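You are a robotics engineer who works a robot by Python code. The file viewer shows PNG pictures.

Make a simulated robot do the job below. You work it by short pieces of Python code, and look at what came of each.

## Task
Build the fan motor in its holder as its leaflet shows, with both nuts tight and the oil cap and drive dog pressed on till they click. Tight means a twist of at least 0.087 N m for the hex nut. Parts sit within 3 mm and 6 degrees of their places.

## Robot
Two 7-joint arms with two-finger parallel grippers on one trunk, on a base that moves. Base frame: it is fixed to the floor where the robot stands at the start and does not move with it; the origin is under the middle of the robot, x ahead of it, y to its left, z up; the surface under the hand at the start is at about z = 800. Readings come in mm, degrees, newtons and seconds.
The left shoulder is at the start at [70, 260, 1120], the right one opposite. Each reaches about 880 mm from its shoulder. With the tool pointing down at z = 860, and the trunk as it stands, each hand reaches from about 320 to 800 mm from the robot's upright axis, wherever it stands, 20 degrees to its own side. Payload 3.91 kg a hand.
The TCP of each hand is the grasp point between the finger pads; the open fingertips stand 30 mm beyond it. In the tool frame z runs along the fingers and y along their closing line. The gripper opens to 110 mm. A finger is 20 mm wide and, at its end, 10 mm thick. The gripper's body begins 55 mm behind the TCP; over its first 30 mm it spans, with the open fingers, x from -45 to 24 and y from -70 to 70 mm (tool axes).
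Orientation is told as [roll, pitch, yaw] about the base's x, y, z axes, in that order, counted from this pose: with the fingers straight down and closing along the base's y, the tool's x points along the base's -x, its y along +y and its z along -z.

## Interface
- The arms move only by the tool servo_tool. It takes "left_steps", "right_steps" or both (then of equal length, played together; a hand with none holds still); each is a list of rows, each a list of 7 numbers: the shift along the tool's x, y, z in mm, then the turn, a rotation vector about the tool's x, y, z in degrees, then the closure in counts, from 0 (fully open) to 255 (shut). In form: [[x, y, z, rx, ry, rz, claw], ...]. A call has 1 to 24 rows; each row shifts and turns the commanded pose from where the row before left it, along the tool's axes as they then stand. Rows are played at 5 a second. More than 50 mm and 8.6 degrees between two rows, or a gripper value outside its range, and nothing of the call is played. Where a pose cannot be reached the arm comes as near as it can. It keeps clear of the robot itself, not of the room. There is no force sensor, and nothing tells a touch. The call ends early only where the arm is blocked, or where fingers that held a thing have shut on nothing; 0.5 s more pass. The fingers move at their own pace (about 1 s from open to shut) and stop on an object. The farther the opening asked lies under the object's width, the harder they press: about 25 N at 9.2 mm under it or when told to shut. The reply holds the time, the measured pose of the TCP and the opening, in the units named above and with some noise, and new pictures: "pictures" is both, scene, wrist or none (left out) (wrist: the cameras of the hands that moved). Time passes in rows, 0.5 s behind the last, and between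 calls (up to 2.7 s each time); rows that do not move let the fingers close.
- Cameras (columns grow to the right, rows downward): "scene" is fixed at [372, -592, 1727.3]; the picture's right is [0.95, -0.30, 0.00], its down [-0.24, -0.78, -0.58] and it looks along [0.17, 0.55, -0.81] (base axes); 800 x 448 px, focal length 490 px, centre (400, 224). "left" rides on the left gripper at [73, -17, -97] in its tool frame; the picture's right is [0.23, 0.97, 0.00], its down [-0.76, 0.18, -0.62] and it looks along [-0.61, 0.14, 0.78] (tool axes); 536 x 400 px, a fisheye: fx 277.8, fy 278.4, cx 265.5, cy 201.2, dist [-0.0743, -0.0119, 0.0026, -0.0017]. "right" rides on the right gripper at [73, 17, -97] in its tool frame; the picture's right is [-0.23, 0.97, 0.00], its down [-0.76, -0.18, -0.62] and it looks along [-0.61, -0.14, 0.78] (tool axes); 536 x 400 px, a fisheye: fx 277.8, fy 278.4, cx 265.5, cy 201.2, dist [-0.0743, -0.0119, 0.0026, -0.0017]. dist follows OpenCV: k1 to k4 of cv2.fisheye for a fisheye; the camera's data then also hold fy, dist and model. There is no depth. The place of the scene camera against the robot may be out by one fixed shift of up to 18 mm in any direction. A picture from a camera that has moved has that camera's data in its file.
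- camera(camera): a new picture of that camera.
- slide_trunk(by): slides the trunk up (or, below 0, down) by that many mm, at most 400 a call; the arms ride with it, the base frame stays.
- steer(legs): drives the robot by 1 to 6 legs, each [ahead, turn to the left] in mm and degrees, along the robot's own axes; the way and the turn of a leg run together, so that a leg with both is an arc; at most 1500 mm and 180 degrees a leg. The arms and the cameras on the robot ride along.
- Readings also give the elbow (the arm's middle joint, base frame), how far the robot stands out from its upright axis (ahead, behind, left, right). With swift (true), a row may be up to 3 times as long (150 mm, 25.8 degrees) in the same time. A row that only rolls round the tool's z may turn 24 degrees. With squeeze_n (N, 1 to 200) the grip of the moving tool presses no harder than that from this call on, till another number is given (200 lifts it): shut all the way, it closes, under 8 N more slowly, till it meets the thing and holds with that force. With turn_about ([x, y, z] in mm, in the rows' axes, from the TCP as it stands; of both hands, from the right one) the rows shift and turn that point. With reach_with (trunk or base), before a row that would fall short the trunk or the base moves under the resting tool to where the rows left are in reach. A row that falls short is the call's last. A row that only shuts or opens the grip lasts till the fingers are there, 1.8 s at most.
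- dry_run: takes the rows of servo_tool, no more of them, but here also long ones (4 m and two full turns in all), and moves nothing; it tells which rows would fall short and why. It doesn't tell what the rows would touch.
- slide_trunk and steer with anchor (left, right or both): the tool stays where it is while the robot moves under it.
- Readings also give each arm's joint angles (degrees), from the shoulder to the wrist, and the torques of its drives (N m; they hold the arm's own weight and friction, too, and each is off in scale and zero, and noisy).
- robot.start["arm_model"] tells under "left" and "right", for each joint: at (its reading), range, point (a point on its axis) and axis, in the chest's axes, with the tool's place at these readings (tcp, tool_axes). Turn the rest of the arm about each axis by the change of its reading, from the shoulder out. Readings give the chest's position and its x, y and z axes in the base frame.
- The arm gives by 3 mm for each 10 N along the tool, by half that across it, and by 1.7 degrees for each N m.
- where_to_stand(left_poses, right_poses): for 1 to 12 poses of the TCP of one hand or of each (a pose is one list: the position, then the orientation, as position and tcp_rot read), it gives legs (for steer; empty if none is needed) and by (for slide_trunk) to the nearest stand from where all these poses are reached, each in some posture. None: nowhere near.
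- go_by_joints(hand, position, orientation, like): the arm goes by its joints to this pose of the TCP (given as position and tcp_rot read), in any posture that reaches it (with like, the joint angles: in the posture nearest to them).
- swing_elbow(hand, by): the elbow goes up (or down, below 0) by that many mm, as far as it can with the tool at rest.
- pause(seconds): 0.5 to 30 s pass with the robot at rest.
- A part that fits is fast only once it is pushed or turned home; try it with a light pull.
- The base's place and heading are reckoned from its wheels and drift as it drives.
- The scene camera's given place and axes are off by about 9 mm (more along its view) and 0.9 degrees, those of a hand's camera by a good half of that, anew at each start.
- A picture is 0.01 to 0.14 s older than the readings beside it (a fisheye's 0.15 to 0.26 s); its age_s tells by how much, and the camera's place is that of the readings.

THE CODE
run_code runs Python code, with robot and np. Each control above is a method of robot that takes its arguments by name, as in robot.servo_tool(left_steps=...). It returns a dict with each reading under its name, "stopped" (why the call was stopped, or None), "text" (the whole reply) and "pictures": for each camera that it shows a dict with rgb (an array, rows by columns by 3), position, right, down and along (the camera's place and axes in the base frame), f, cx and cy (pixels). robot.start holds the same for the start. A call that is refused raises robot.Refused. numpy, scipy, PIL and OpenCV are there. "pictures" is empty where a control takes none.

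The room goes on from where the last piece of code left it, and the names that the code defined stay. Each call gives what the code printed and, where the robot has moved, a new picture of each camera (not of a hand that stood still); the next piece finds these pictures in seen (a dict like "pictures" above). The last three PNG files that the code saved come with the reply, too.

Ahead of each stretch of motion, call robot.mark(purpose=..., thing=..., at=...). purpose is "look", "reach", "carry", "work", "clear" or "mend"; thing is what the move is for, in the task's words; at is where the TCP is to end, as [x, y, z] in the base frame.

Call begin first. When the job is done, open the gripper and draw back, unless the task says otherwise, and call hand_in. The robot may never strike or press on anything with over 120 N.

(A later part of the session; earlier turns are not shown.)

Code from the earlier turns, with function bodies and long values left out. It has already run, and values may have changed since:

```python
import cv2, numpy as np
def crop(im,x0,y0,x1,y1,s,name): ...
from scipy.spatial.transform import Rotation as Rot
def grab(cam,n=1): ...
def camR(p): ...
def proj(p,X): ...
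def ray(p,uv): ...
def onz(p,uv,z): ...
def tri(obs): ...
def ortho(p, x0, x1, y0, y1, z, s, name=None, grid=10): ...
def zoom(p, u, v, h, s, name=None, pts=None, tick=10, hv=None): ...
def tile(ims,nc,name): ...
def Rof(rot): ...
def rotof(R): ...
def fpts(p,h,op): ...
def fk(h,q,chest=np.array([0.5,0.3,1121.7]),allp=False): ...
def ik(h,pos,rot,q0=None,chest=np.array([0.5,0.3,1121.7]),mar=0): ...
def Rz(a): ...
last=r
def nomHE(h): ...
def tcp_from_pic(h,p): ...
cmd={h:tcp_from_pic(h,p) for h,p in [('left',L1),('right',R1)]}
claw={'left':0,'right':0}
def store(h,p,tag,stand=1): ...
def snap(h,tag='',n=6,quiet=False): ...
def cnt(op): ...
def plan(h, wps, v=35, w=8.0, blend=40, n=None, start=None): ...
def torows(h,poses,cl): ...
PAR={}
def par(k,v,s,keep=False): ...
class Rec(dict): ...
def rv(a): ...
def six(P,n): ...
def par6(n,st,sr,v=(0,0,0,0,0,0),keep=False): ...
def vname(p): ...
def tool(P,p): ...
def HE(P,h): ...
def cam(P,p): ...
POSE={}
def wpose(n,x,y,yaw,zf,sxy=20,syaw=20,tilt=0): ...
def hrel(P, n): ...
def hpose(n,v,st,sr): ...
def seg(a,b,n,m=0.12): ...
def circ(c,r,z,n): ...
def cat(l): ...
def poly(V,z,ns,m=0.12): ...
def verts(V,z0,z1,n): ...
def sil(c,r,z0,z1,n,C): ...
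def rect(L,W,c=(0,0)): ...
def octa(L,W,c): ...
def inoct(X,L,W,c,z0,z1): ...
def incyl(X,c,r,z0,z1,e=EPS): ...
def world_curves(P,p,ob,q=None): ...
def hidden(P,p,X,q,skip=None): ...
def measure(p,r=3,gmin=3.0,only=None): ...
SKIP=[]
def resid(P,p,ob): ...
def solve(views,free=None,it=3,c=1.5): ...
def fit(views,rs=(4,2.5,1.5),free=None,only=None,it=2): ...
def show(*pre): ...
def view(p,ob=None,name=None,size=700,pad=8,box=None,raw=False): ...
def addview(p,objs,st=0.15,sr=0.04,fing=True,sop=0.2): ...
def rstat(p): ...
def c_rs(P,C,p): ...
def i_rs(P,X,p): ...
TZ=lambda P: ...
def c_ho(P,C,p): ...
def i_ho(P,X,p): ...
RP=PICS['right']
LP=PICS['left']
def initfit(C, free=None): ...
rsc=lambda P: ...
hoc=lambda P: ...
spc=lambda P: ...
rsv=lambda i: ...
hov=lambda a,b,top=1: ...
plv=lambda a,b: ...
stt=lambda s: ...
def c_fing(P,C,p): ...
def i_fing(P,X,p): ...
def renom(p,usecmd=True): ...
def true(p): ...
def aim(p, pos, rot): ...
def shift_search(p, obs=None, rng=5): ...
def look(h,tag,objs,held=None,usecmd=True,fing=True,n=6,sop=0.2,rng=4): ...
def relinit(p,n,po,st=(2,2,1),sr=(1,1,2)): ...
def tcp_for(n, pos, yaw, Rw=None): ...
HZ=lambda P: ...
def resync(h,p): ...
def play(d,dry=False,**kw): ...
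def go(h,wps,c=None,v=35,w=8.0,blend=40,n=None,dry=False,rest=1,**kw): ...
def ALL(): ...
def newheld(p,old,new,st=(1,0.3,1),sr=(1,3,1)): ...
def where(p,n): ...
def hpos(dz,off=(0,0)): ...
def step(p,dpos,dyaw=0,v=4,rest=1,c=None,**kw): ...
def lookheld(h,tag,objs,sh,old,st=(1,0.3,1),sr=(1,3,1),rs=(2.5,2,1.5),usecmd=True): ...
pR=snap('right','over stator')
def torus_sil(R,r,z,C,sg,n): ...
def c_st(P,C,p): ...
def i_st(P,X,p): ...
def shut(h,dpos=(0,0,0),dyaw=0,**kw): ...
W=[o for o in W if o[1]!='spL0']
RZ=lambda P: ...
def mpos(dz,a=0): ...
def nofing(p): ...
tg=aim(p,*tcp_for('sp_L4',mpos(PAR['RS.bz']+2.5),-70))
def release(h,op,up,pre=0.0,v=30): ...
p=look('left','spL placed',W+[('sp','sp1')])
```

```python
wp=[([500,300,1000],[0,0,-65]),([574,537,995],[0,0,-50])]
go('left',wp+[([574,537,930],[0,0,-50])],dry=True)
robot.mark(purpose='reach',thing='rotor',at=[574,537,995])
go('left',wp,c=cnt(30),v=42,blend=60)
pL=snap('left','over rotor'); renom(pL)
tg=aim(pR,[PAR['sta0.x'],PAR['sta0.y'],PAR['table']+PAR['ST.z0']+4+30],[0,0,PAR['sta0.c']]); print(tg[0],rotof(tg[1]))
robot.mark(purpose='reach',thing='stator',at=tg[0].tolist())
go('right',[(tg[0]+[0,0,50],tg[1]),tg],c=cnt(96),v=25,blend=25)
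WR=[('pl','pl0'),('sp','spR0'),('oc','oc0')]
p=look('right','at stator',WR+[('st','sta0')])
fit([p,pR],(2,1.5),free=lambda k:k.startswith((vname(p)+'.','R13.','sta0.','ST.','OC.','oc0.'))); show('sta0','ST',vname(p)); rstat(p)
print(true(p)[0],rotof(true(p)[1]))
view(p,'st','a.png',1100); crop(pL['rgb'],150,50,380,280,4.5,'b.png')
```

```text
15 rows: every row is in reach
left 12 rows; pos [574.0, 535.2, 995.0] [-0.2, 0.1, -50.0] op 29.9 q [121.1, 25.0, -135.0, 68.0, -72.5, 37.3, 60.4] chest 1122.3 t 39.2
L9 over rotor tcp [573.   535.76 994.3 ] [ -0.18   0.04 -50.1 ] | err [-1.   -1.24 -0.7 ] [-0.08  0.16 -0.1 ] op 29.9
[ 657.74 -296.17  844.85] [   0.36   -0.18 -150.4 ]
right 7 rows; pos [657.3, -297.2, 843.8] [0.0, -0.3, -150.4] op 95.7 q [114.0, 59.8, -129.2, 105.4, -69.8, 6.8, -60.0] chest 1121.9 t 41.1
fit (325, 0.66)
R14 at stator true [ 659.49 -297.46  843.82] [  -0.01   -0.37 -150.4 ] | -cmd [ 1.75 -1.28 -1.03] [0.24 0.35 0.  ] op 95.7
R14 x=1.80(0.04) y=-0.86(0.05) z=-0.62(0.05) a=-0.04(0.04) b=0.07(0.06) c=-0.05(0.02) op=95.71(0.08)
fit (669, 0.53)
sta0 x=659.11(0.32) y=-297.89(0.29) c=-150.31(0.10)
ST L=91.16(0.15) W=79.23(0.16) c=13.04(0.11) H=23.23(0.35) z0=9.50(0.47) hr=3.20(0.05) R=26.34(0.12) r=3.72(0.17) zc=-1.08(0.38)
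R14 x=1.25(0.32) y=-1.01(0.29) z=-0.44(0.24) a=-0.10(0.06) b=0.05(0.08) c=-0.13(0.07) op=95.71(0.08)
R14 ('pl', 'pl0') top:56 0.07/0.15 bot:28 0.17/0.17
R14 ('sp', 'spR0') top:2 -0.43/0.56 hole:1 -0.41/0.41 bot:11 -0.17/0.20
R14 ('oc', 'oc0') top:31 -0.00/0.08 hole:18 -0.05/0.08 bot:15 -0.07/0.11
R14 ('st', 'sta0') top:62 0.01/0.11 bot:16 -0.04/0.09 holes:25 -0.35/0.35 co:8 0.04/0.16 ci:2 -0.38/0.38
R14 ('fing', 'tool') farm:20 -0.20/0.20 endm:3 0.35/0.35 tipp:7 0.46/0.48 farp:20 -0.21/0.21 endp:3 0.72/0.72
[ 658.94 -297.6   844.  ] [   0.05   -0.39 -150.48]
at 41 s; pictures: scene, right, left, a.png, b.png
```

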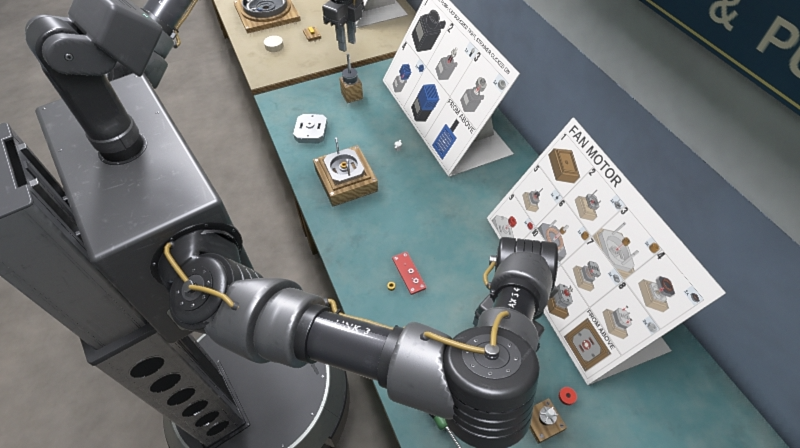

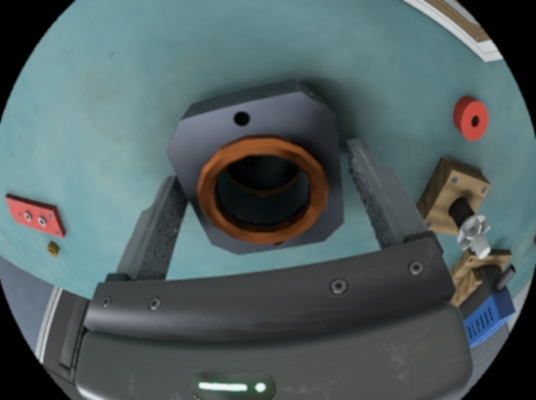

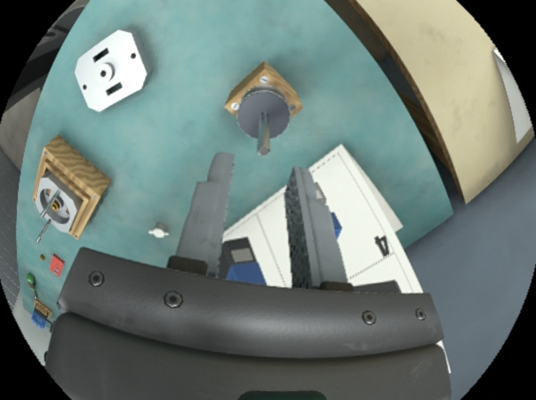

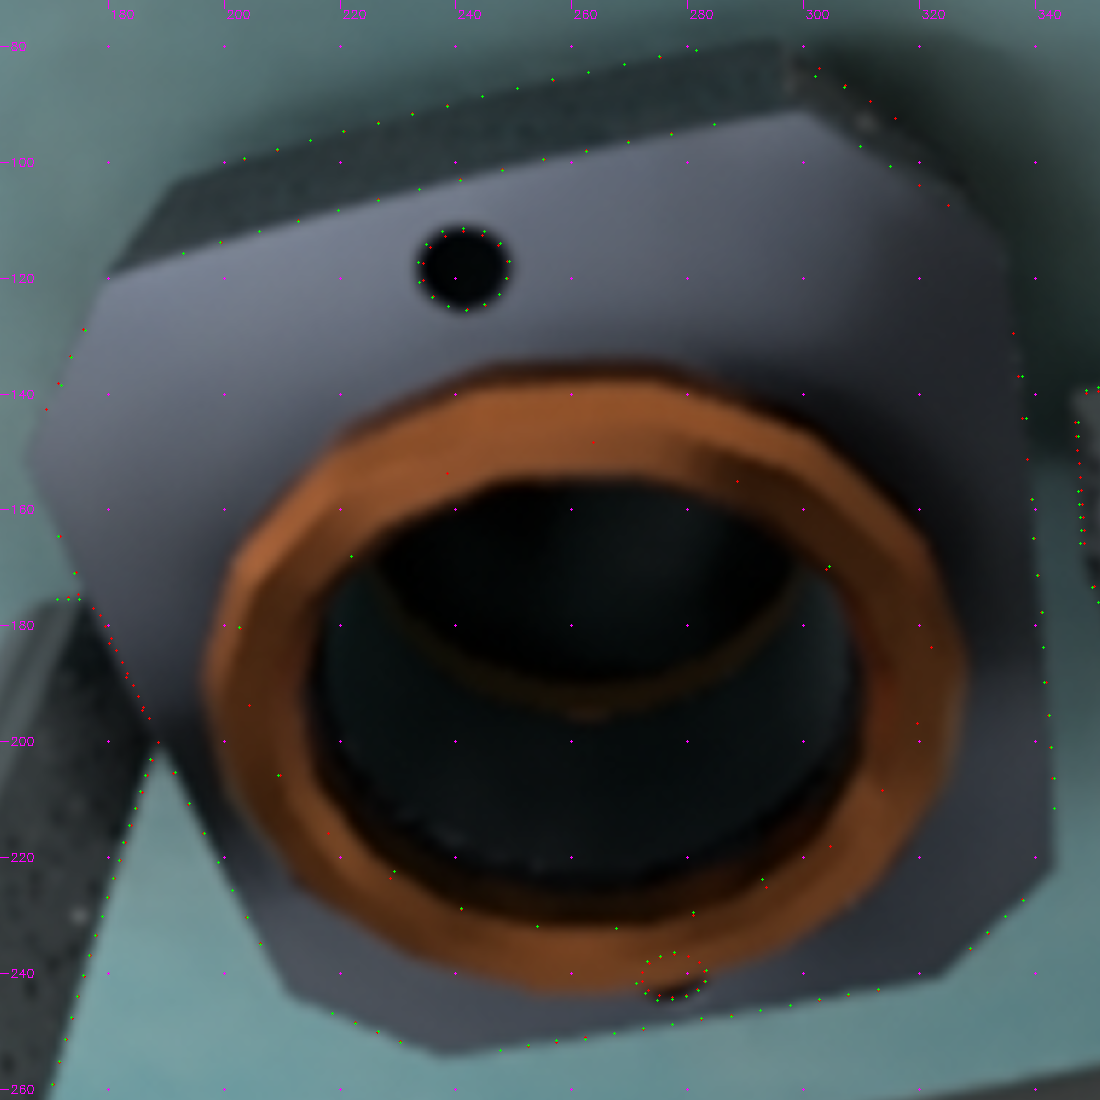

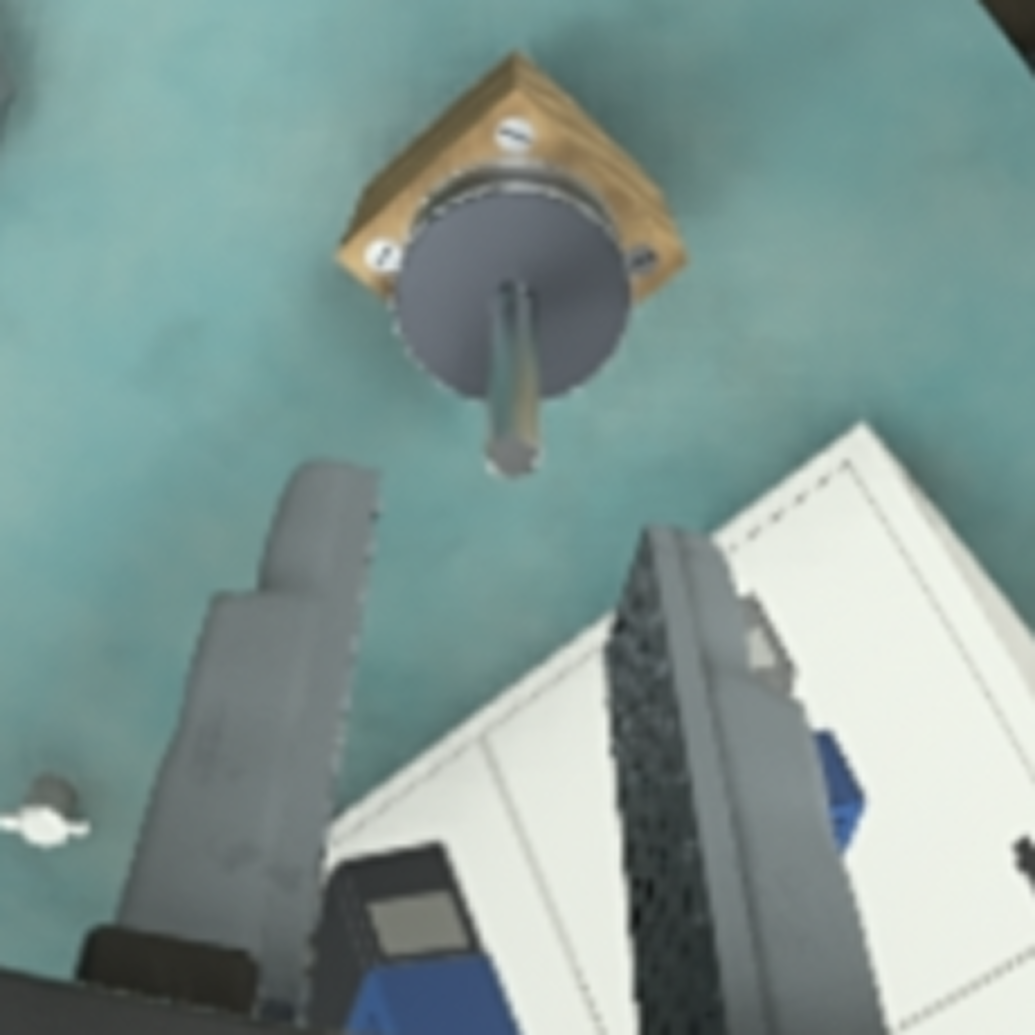

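```python
SKIP+=['st.co','st.ci']
par('ST.zc',4,0);par('ST.R',26,0);par('ST.r',4.2,0);par('ST.L',92,0.1);par('ST.W',80,0.1)
wpose('rs3',PAR['rs2.x'],PAR['rs2.y'],PAR['rs2.c'],RZ,sxy=1,syaw=1)
for k in 'ab': par('rs2.'+k,0,0)
LP[8]['objs']=[('rs','rs3') if o[0]=='rs' else o for o in LP[8]['objs']]
fit(ALL(),(2,1.5)); show('ST','sta0','RS','rs2','rs3','sp1','heleft','heright','R14','L8'); rstat(LP[8])
t,R=true(p); d=np.array([PAR['sta0.x'],PAR['sta0.y'],t[2]])-t; print(d)
shut('right',d)
assert 76<last['right_opening']<82
relinit(p,'stH','sta0',st=(1,1,1),sr=(1,1,1))
c0=cmd['right']
tt=mpos(PAR['RS.sz']+25+36); 
robot.mark(purpose='carry',thing='stator',at=mpos(PAR['RS.H']+36).tolist())
go('right',[(c0[0]+[0,0,30],c0[1])],v=15,rest=0)
p=lookheld('right','stator lifted',WR,'st','stH')
```

```text
fit (7770, 0.58)
ST L=91.88(0.08) W=79.93(0.08) c=13.16(0.10) H=22.99(0.24) z0=8.97(0.26) hr=3.21(0.05) R=26.00(0.12) r=4.20(0.17) zc=4.00(0.38)
sta0 x=658.92(0.34) y=-297.88(0.36) c=-150.23(0.09)
RS L=92.05(0.08) W=80.01(0.07) c=13.06(0.04) H=19.20(0.12) r=33.44(0.03) fl=4.04(0.13) br=12.01(0.03) bz=12.49(0.13) cr=9.32(0.03) cz=7.20(0.14) hr=4.21(0.03) sl=23.72(0.07) sw=7.99(0.04) sy=23.98(0.03) sx=38.51(0.05) sr=2.67(0.01) sz=71.61(0.17)
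rs2 x=479.02(0.24) y=224.24(0.24) c=-84.28(0.08) a=0.00(0.09) b=0.00(0.10) z=0.72(0.16)
rs3 x=478.36(0.24) y=223.92(0.25) c=-84.12(0.13)
sp1 x=479.05(0.32) y=223.55(0.39) c=0.00(0.00) z=7.75(0.90)
heleft x=5.52(0.25) y=-0.52(0.21) z=2.09(0.26) a=-0.66(0.07) b=0.02(0.09) c=-0.26(0.06)
heright x=5.98(0.22) y=2.95(0.17) z=-3.23(0.20) a=0.04(0.06) b=-0.27(0.08) c=-0.39(0.06)
R14 x=1.51(0.37) y=-0.87(0.35) z=-0.37(0.28) a=-0.07(0.07) b=0.00(0.08) c=-0.06(0.05) op=95.70(0.09)
L8 x=-0.63(0.29) y=0.49(0.30) z=-0.74(0.28) a=0.03(0.08) b=-0.03(0.08) c=-0.04(0.06) op=26.47(0.09)
L8 ('ho', 'ho0') top:49 0.04/0.08 ver:5 -0.08/0.15 rim:5 -0.33/0.33 out:27 -0.15/0.24 scr:30 -0.10/0.19
L8 ('sp', 'sp1') top:7 0.07/0.07 hole:18 -0.18/0.18
L8 ('fing', 'tool') tipm:3 0.61/0.61 endm:3 0.07/0.07 tipp:9 -0.09/0.09 farp:19 0.25/0.25 endp:3 -0.11/0.22
L8 ('rs', 'rs3') top:41 0.10/0.17 bot:4 -0.17/0.17 rec:38 -0.09/0.13 boss:14 0.11/0.27 cb:2 -0.17/0.18 hole:2 0.38/0.38 slot:32 -0.12/0.13 stud:26 0.31/0.45 stop:8 0.62/1.01
[-0.28 -0.41  0.  ]
right 2 rows; pos [656.8, -297.5, 843.9] [0.2, -0.2, -150.3] op 79.8 q [114.0, 60.0, -129.1, 105.7, -69.8, 6.4, -59.9] chest 1121.9 t 42.8
right 5 rows; pos [659.1, -298.1, 874.6] [0.2, -0.3, -150.3] op 79.8 q [117.8, 60.3, -127.7, 106.4, -74.0, 9.1, -59.6] chest 1120.3 t 44.7
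fit (187, 0.36)
R15 stator lifted true [ 658.72 -297.59  874.36] [   0.22   -0.27 -150.4 ] | -cmd [ 1.27 -1.   -0.49] [0.08 0.14 0.  ] op 79.8
R15 x=0.31(0.16) y=-0.58(0.27) z=-0.34(0.14) a=-0.05(0.07) b=-0.02(0.09) c=-0.13(0.03) op=80.29(0.10)
fit (295, 0.45)
st_R15 x=-0.29(0.08) y=-0.40(0.06) z=-34.25(0.11) a=-0.05(0.17) b=0.26(0.10) c=0.26(0.10)
R15 x=0.29(0.16) y=-0.58(0.27) z=-0.34(0.14) a=-0.05(0.07) b=-0.03(0.09) c=-0.14(0.03) op=80.27(0.09)
part vs holder [ 179.71 -521.52    0.8 ] [ -0.15  -0.08 -66.77] tq [22.18, -7.07, 8.27, -2.38, 0.43, -0.22, -0.04]
at 45 s; pictures: scene, right
```

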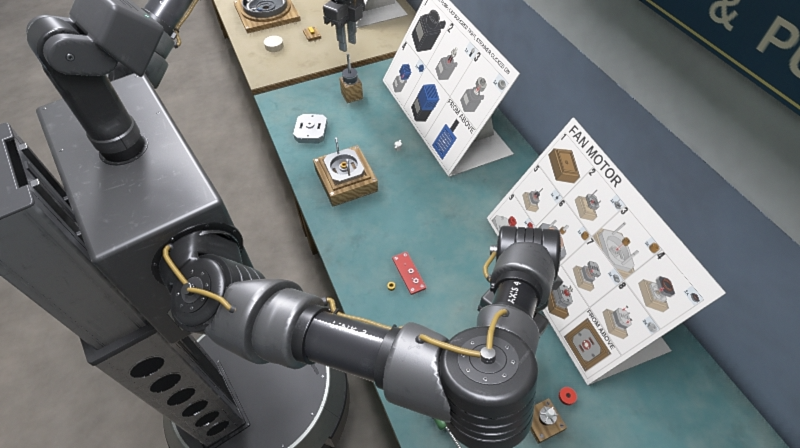

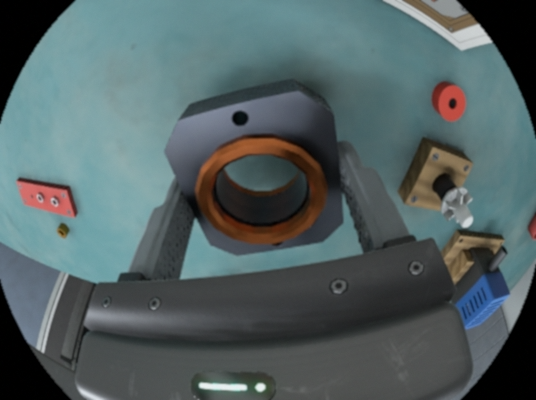

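```python
RSN='rs3'
def mpos(dz,a=0): return np.array([PAR[RSN+'.x'],PAR[RSN+'.y'],RZ(PAR)+dz])+Rz(PAR[RSN+'.c'])@[a,0,0]
nofing(p)
W=[('ho','ho0'),('pl','pl0'),('sp','spR0'),('rs','rs3'),('sp','sp1')]
t,R=aim(RP[12],*tcp_for(p['held'],mpos(PAR['RS.sz']+16),PAR[RSN+'.c'])); print(t,rotof(R))
c0=cmd['right']
robot.mark(purpose='carry',thing='stator',at=mpos(PAR['RS.H']+34.3).tolist())
go('right',[(c0[0]+[-45,110,105],Rz(14)@c0[1]),(t+[0,0,18],R),(t,R)],blend=[100,25],v=40)
def lookheld(h,tag,objs,sh,old,st=(1,0.3,1),sr=(1,3,1),rs=(2.5,2,1.5),usecmd=True,new=True):
    p=look(h,tag,objs,held=(sh,old),usecmd=usecmd,fing=False)
    nm=sh+'_'+vname(p) if new else old
    if new: newheld(p,old,nm,st,sr)
    fit([p],rs,free=lambda k:k.startswith((vname(p)+'.',)+((nm+'.',) if new else ()))); show(nm,vname(p)); p['held']=nm
    rel(p); return p
def rel(p):
    w=where(p,p['held']); print(vname(p),'part vs motor',w[0]-mpos(0),w[1]-[0,0,PAR[RSN+'.c']],'tq',p['rd'][p['h']+'_joint torques'])
p=lookheld('right','stator over studs',W,'st',p['held'])
rstat(p)
view(p,['st','ho'],'a.png',1200)
```

```text
[476.86 224.16 961.32] [ -0.17  -0.6  -84.31]
right 18 rows; pos [477.8, 224.2, 961.5] [-0.3, -0.6, -84.5] op 79.8 q [120.2, -13.3, -108.5, 89.8, -64.3, 29.9, -63.4] chest 1120.6 t 49.3
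fit (131, 0.52)
R16 stator over studs true [478.53 224.66 962.57] [ -0.32  -0.55 -84.73] | -cmd [1.67 0.5  1.26] [ 0.03  0.14 -0.41] op 79.8
R16 x=0.97(0.18) y=0.40(0.20) z=1.05(0.18) a=0.03(0.09) b=-0.08(0.08) c=-0.14(0.06) op=79.80(0.00)
fit (240, 0.57)
st_R16 x=-0.36(0.08) y=-0.42(0.06) z=-34.16(0.12) a=0.02(0.18) b=0.37(0.13) c=0.10(0.11)
R16 x=1.00(0.18) y=0.39(0.20) z=1.07(0.18) a=0.03(0.09) b=-0.07(0.08) c=-0.13(0.06) op=79.80(0.00)
R16 part vs motor [-0.41  0.71 88.41] [-0.21  0.28 -0.5 ] tq [25.17, 8.68, 6.71, -5.18, 0.5, -0.25, -0.01]
R16 ('ho', 'ho0') top:35 -0.02/0.11 ver:10 -0.02/0.51 rim:5 -0.06/0.21 out:8 0.53/0.53 scr:20 -0.08/0.09
R16 ('rs', 'rs3') top:22 -0.04/0.11 rec:4 0.55/0.55 stud:27 -0.02/0.42
R16 ('st', 'st_R16') top:71 0.05/0.17 bot:15 -0.08/0.14 holes:23 -0.31/0.94
at 49 s; pictures: scene, right, a.png
```

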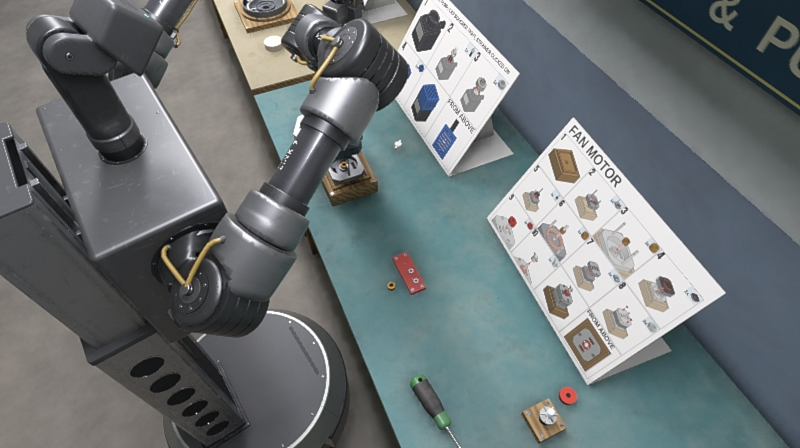

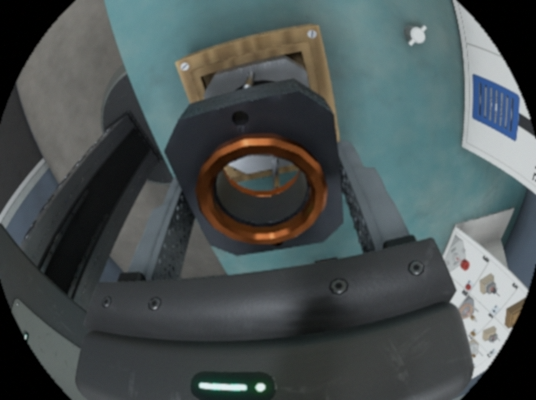

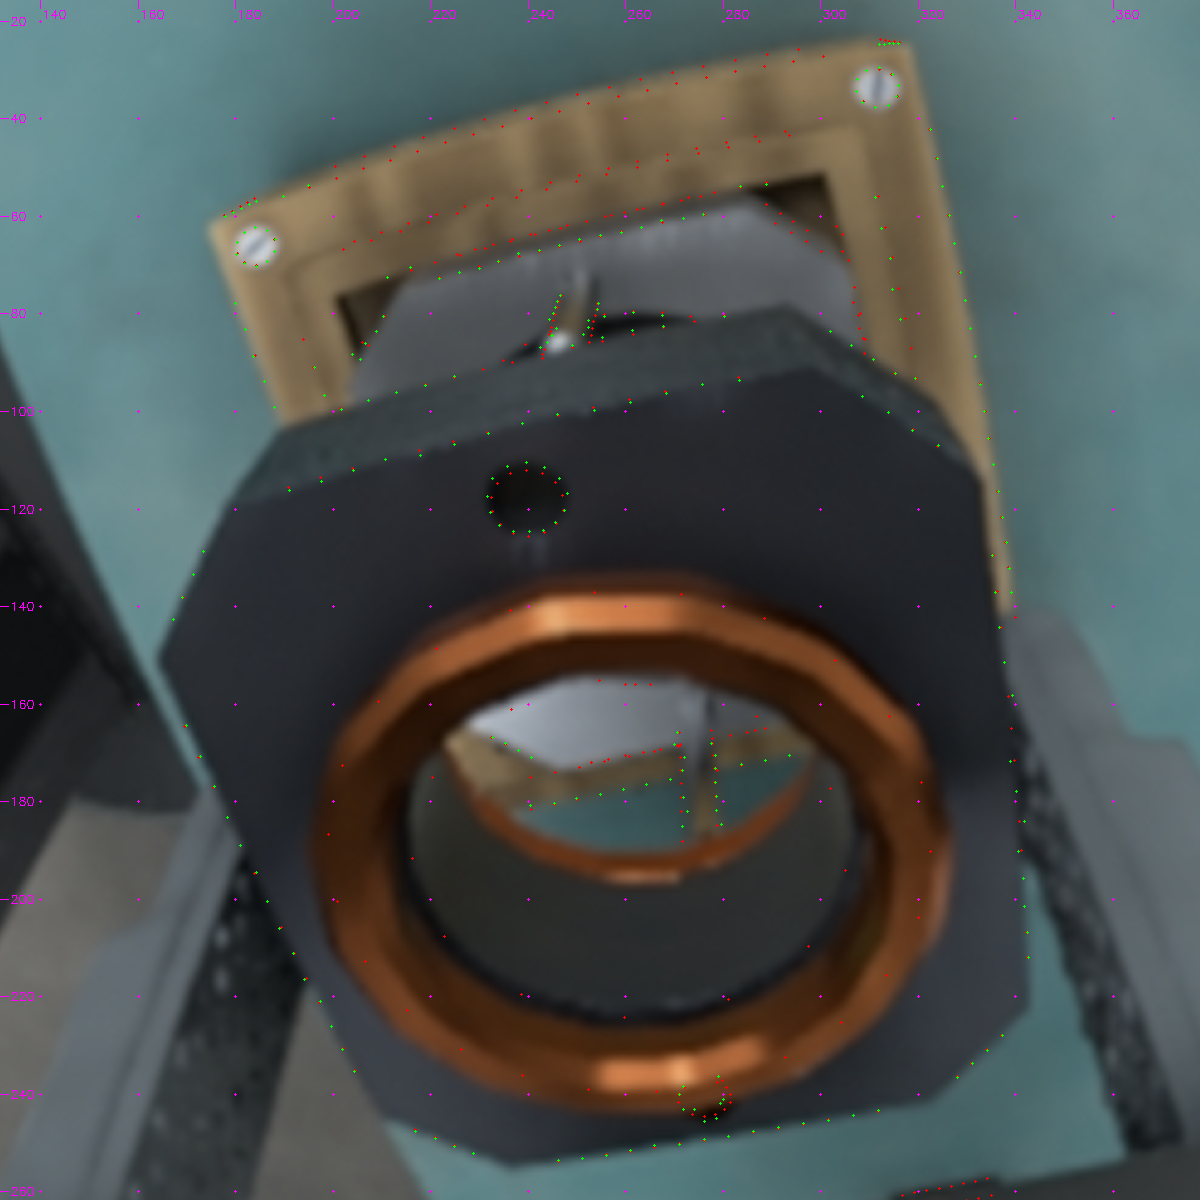

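```python
def approach(p,dz,a=0,v=6,yaw=None,tiltgain=1.0,off=(0,0,0),**kw):
    h=p['h']; t,R=POSE[p['held']](PAR,p); e=Rot.from_matrix(R).as_euler('XYZ',degrees=True)
    y=PAR[RSN+'.c'] if yaw is None else (e[2] if yaw=='keep' else yaw)
    Rw=Rot.from_euler('XYZ',[e[0]*(1-tiltgain),e[1]*(1-tiltgain),y],degrees=True).as_matrix()
    tg=aim(p,*tcp_for(p['held'],mpos(dz,a)+off,y,Rw)); print('move by',tg[0]-cmd[h][0],rotof(tg[1])-rotof(cmd[h][1]))
    return go(h,[tg],v=v,**kw)
approach(p,PAR['RS.sz']+2,tiltgain=0.7)
p=lookheld('right','stator near studs',W,'st',p['held'],new=False)
fit([RP[16],p],(1.5,),free=lambda k:k.startswith(('R16.','R17.','st_R16.','rs3.'))); show('rs3'); rel(p)
fit([RP[16],p,LP[8]],(1.5,),free=lambda k:k.startswith(('R16.','R17.','L8.','st_R16.','rs3.'))); show('rs3'); rel(p)
view(p,['st','ho'],'a.png',1000)
```

```text
move by [  0.29  -0.79 -14.79] [0.21 0.13 0.5 ]
right 6 rows; pos [477.6, 223.0, 946.8] [0.1, -0.4, -84.1] op 79.8 q [118.7, -13.5, -109.3, 90.6, -63.7, 27.6, -63.1] chest 1120.6 t 50.6
fit (123, 0.65)
R17 stator near studs true [479.06 222.72 948.55] [  0.31  -0.46 -84.2 ] | -cmd [ 1.9  -0.65  2.02] [ 0.04 -0.27 -0.38] op 79.8
R17 x=1.12(0.17) y=-0.69(0.18) z=1.17(0.18) a=-0.02(0.10) b=-0.16(0.09) c=-0.07(0.06) op=79.80(0.00)
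fit (230, 0.64)
st_R16 x=-0.36(0.08) y=-0.42(0.06) z=-34.16(0.12) a=0.02(0.18) b=0.37(0.13) c=0.10(0.11)
R17 x=1.13(0.17) y=-0.68(0.19) z=1.17(0.18) a=-0.02(0.10) b=-0.16(0.09) c=-0.07(0.06) op=79.80(0.00)
R17 part vs motor [ 0.46 -1.14 74.35] [-0.06 -0.34  0.02] tq [26.04, 7.72, 6.72, -5.24, 0.39, -0.15, -0.05]
fit (471, 0.62)
rs3 x=478.48(0.11) y=223.99(0.10) c=-83.97(0.12)
R17 part vs motor [ 0.43 -1.21 74.25] [-0.08 -0.33 -0.07] tq [26.04, 7.72, 6.72, -5.24, 0.39, -0.15, -0.05]
fit (809, 0.57)
rs3 x=478.39(0.05) y=223.94(0.06) c=-84.00(0.09)
R17 part vs motor [ 0.46 -1.17 74.31] [-0.09 -0.37 -0.06] tq [26.04, 7.72, 6.72, -5.24, 0.39, -0.15, -0.05]
at 51 s; pictures: scene, right, a.png
```

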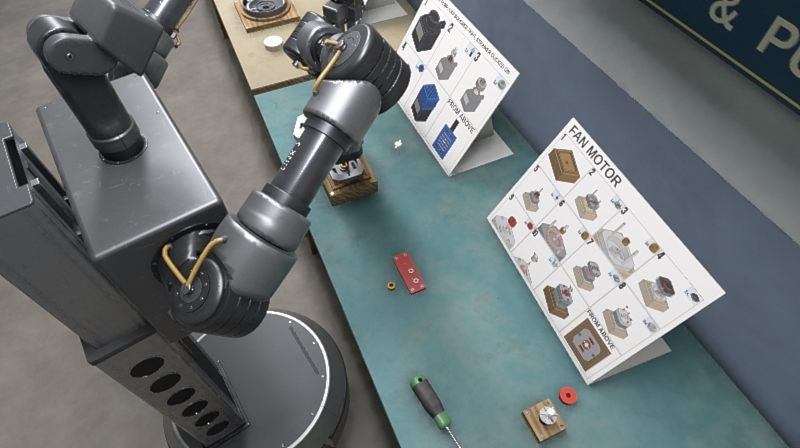

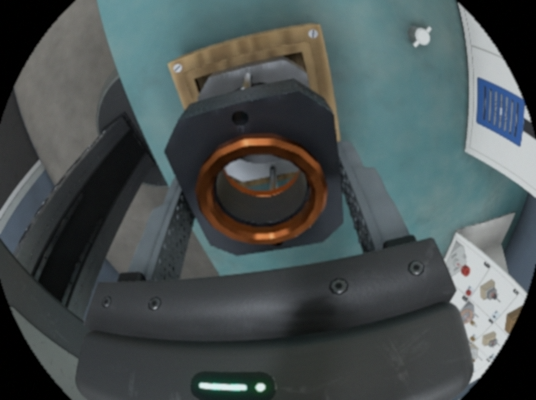

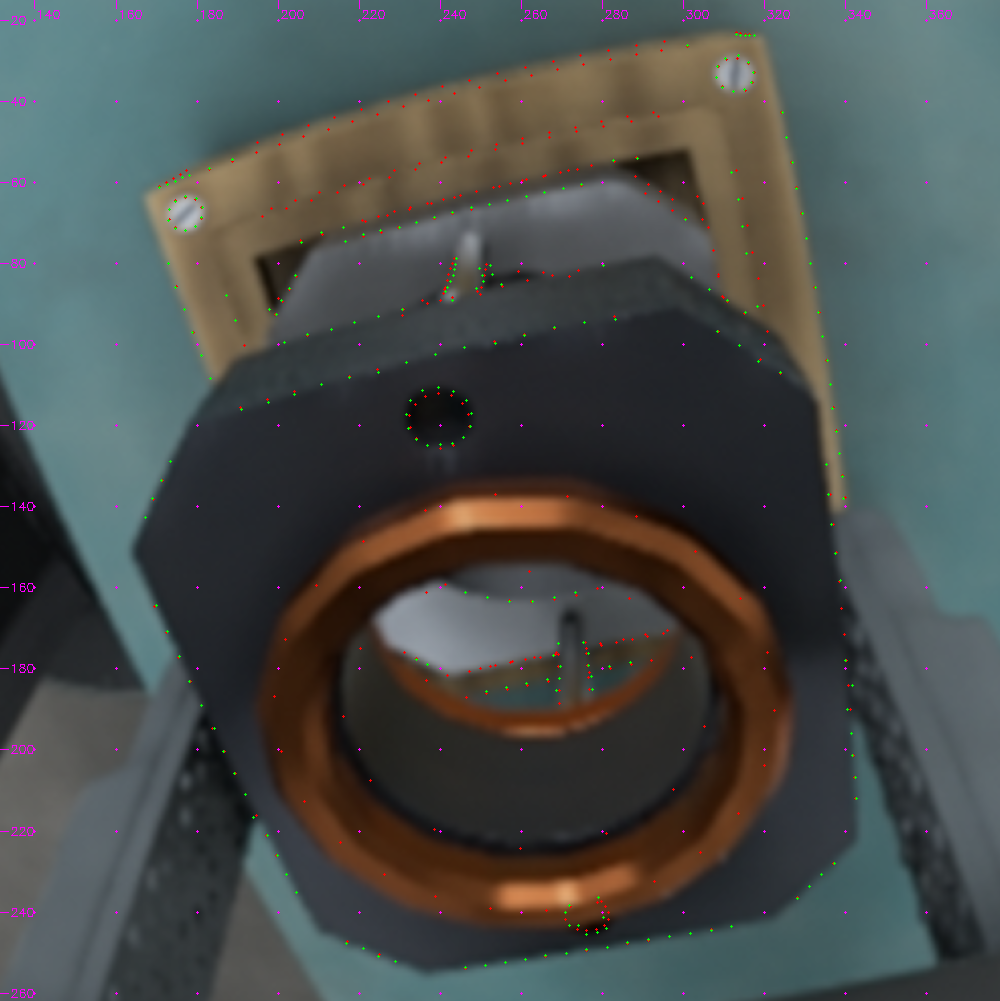

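```python
step(p,[-0.4,1.0,-1.7],v=3)
p=lookheld('right','stator near studs2',W,'st',p['held'],new=False)
```

```text
right 3 rows; pos [477.3, 225.1, 946.5] [0.1, -0.4, -84.1] op 79.8 q [118.5, -13.7, -109.4, 90.4, -63.6, 27.5, -63.1] chest 1120.6 t 51.3
fit (131, 0.56)
R18 stator near studs2 true [478.48 223.7  946.24] [  0.22  -0.47 -84.19] | -cmd [ 1.72 -0.67  1.42] [ 0.02 -0.19 -0.38] op 79.8
R18 x=0.92(0.19) y=-1.35(0.18) z=0.77(0.19) a=-0.09(0.09) b=-0.13(0.10) c=-0.12(0.06) op=79.80(0.00)
fit (238, 0.6)
st_R16 x=-0.34(0.06) y=-0.41(0.04) z=-34.19(0.08) a=0.06(0.13) b=0.33(0.09) c=0.12(0.08)
R18 x=0.94(0.19) y=-1.37(0.18) z=0.77(0.19) a=-0.08(0.09) b=-0.12(0.10) c=-0.12(0.06) op=79.80(0.00)
R18 part vs motor [-0.18 -0.22 72.03] [-0.1  -0.29 -0.07] tq [25.46, 7.8, 6.41, -5.11, 0.42, -0.26, -0.02]
at 51 s; pictures: scene
```

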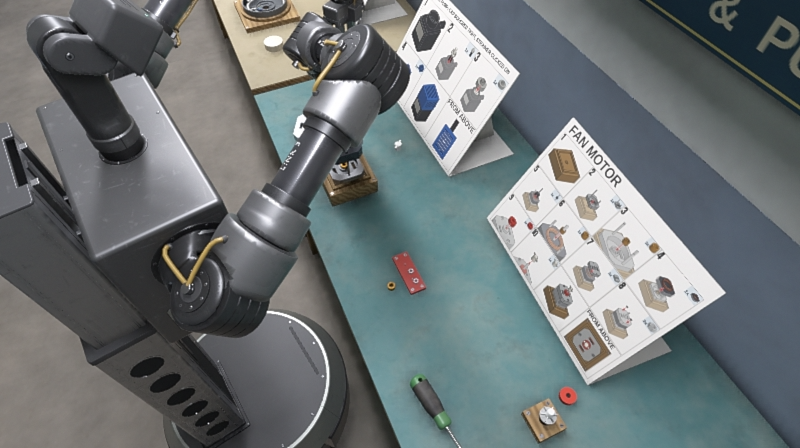

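```python
step(p,[0.15,0.2,-6],v=2.5)
p=lookheld('right','stator started',W,'st',p['held'])
```

```text
right 6 rows; pos [478.2, 224.6, 938.3] [0.2, -0.4, -84.1] op 79.8 q [117.9, -13.8, -109.7, 90.5, -63.4, 26.8, -63.0] chest 1120.6 t 52.6
fit (131, 0.46)
R19 stator started true [479.05 224.07 940.05] [  0.16  -0.42 -84.18] | -cmd [ 2.15 -0.5   1.23] [ 0.06 -0.12 -0.36] op 79.8
R19 x=1.20(0.19) y=-0.85(0.17) z=0.90(0.17) a=0.01(0.09) b=-0.01(0.10) c=-0.11(0.06) op=79.80(0.00)
fit (235, 0.52)
st_R19 x=-0.40(0.08) y=-0.39(0.06) z=-34.09(0.12) a=0.15(0.18) b=0.43(0.13) c=0.24(0.11)
R19 x=1.20(0.19) y=-0.86(0.17) z=0.89(0.17) a=0.02(0.09) b=-0.00(0.10) c=-0.12(0.06) op=79.80(0.00)
R19 part vs motor [ 0.35  0.24 65.94] [ 0.05 -0.31  0.06] tq [25.78, 8.03, 6.63, -4.97, 0.4, -0.19, -0.02]
at 53 s; pictures: scene, right
```

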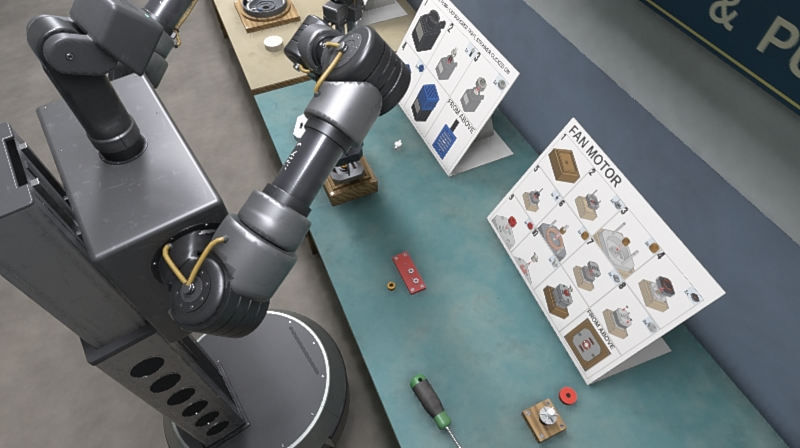

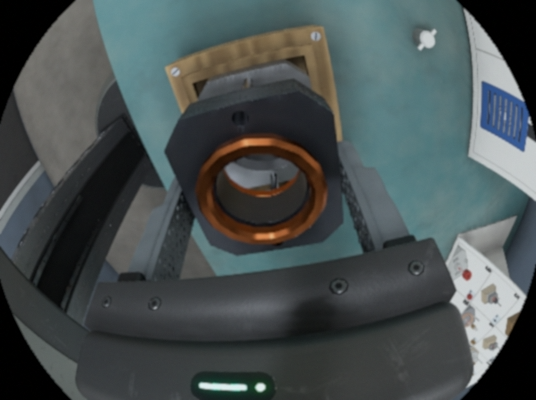

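```python
step(p,[-0.3,-0.2,-24],v=6,rest=0)
p=lookheld('right','stator half',W,'st',p['held'])
z=where(p,p['held'])[0][2]-mpos(0)[2]
if z<44:
    w=where(p,p['held'])[0]-mpos(0)
    step(p,[-w[0]*.7,-w[1]*.7,-23.0],v=6)
    p=lookheld('right','stator down',W,'st',p['held'])
view(p,['st','ho'],'a.png',1000)
```

```text
right 7 rows; pos [476.6, 225.6, 915.3] [0.1, -0.4, -84.1] op 79.8 q [115.3, -14.4, -111.1, 90.6, -62.4, 24.1, -62.6] chest 1120.6 t 54.3
fit (130, 0.66)
R20 stator half true [478.73 223.31 917.14] [  0.17  -0.39 -84.24] | -cmd [ 2.12 -1.06  2.31] [ 0.09 -0.13 -0.42] op 79.8
R20 x=1.69(0.14) y=-1.67(0.12) z=1.87(0.16) a=0.04(0.09) b=-0.08(0.09) c=-0.14(0.06) op=79.80(0.00)
fit (225, 0.63)
st_R20 x=-0.41(0.08) y=-0.38(0.06) z=-34.09(0.11) a=0.07(0.19) b=0.47(0.13) c=0.16(0.12)
R20 x=1.68(0.13) y=-1.68(0.13) z=1.88(0.16) a=0.05(0.09) b=-0.09(0.09) c=-0.14(0.06) op=79.80(0.00)
R20 part vs motor [ 0.04 -0.49 43.03] [ 0.1  -0.24 -0.08] tq [25.58, 7.74, 6.66, -4.38, 0.44, -0.26, -0.04]
right 7 rows; pos [478.1, 224.9, 894.4] [0.2, -0.3, -84.1] op 79.8 q [112.9, -14.8, -112.5, 90.4, -61.6, 21.8, -62.5] chest 1120.7 t 55.7
fit (141, 0.73)
R21 stator down true [478.59 224.45 894.68] [  0.28  -0.36 -84.14] | -cmd [ 2.   -0.26  2.85] [ 0.13 -0.23 -0.32] op 79.8
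R21 x=1.00(0.07) y=-0.41(0.10) z=0.79(0.15) a=-0.08(0.08) b=-0.09(0.06) c=-0.04(0.06) op=79.80(0.00)
fit (211, 0.7)
st_R21 x=-0.28(0.12) y=-0.44(0.07) z=-34.22(0.15) a=0.06(0.20) b=0.43(0.15) c=0.07(0.16)
R21 x=0.98(0.06) y=-0.45(0.10) z=0.80(0.15) a=-0.05(0.08) b=-0.10(0.06) c=-0.04(0.06) op=79.80(0.00)
R21 part vs motor [-0.09  0.52 20.44] [ 0.13 -0.33 -0.07] tq [25.39, 5.63, 5.37, -4.27, 0.11, -0.2, 0.02]
at 56 s; pictures: scene, right, a.png
```

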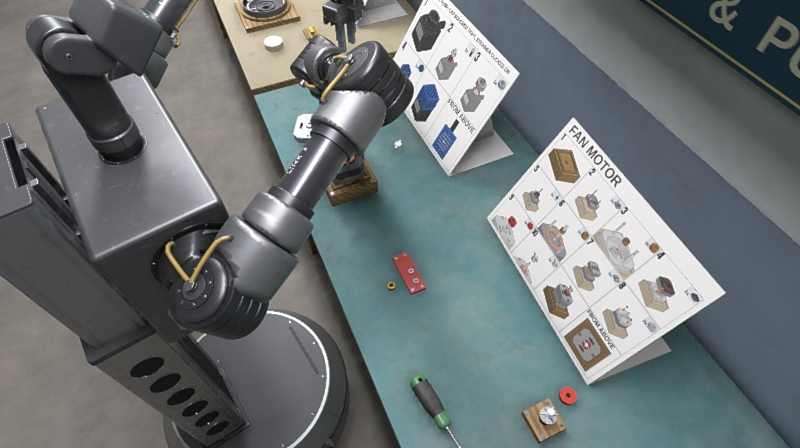

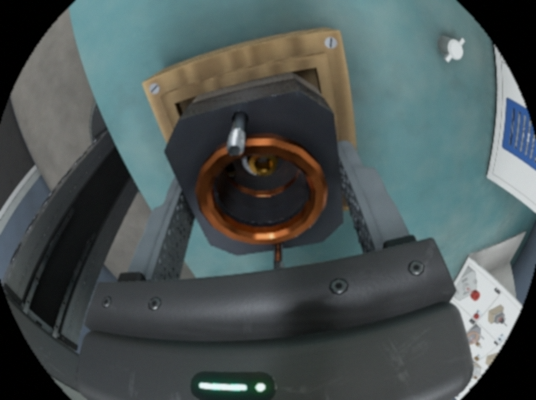

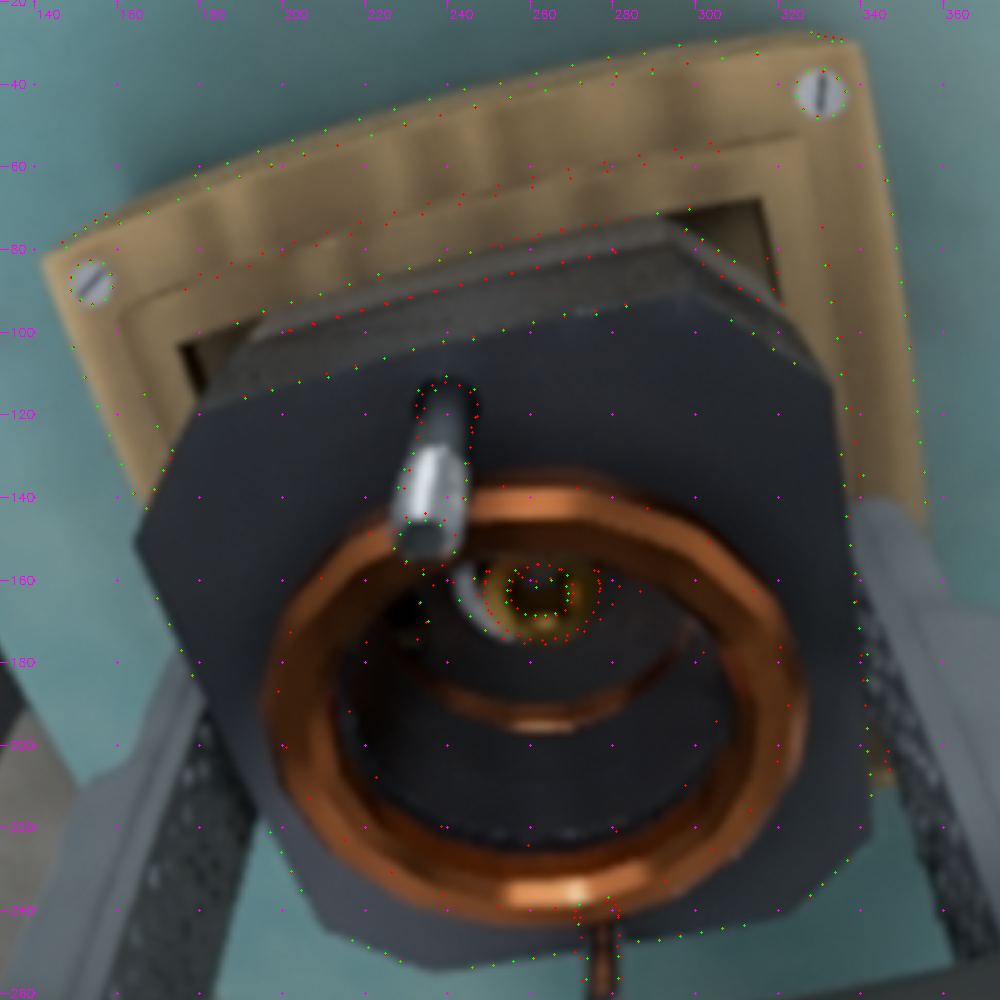

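```python
robot.mark(purpose='clear',thing='stator',at=(cmd['right'][0]+[0,0,65]).tolist())
release('right',96,65,pre=-1.2)
wpose('rs4',PAR['rs3.x'],PAR['rs3.y'],PAR['rs3.c'],RZ,sxy=0.5,syaw=0.5)
wpose('sta1',PAR['rs3.x'],PAR['rs3.y'],PAR['rs3.c'],lambda P:RZ(P)+P['RS.H']+P['sta1.z'],sxy=1,syaw=1); par('sta1.z',0,1)
wpose('sp2',PAR['sp1.x'],PAR['sp1.y'],0,lambda P:RZ(P)+P['sp1.z'],sxy=1,syaw=0)
W=[('ho','ho0'),('pl','pl0'),('sp','spR0'),('rs','rs4'),('sp','sp2'),('st','sta1')]
p=look('right','stator placed',W)
fit([p],(2,1.5),free=lambda k:k.startswith((vname(p)+'.','rs4.','sta1.','sp2.'))); show('rs4','sta1','sp2',vname(p)); rstat(p)
view(p,['st','ho'],'a.png',1000)
```

```text
right 8 rows; pos [476.8, 223.6, 957.5] [0.2, -0.3, -84.1] op 96.0 q [119.5, -13.5, -108.2, 90.0, -64.7, 28.5, -63.6] chest 1120.8 t 58.2
fit (291, 0.81)
R22 stator placed true [477.64 224.39 958.25] [  0.3   -0.26 -84.21] | -cmd [ 1.05 -0.32  1.43] [ 0.24 -0.25 -0.4 ] op 96.0
R22 x=0.82(0.13) y=-0.25(0.16) z=0.55(0.14) a=0.04(0.08) b=-0.07(0.07) c=-0.11(0.05) op=95.79(0.07)
fit (309, 0.61)
rs4 x=478.39(0.15) y=223.79(0.19) c=-83.72(0.17)
sta1 x=478.20(0.12) y=224.85(0.15) c=-84.19(0.21) z=1.25(0.27)
sp2 x=478.90(0.28) y=224.03(0.23) c=0.00(0.00)
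R22 x=0.73(0.22) y=-0.07(0.20) z=0.77(0.19) a=0.02(0.09) b=-0.10(0.09) c=-0.12(0.06) op=95.79(0.07)
R22 ('ho', 'ho0') top:44 -0.03/0.16 bot:2 -0.11/0.11 ver:10 0.03/0.16 rim:4 -0.16/0.20 out:14 -0.18/0.44 scr:30 -0.06/0.16
R22 ('rs', 'rs4') boss:5 -0.44/0.49 hole:3 -0.82/1.21 slot:4 -0.52/0.52 stud:10 0.14/0.56 stop:16 0.25/0.55
R22 ('sp', 'sp2') top:4 0.65/0.65 hole:16 -0.55/0.55
R22 ('st', 'sta1') top:62 -0.06/0.18 bot:12 0.16/0.17 holes:9 -0.51/0.57
R22 ('fing', 'tool') tipm:10 0.14/0.14 farm:20 -0.06/0.12 endm:3 0.04/0.31 tipp:10 0.27/0.27 farp:20 -0.15/0.19 endp:1 0.82/0.82
at 58 s; pictures: scene, right, a.png
```

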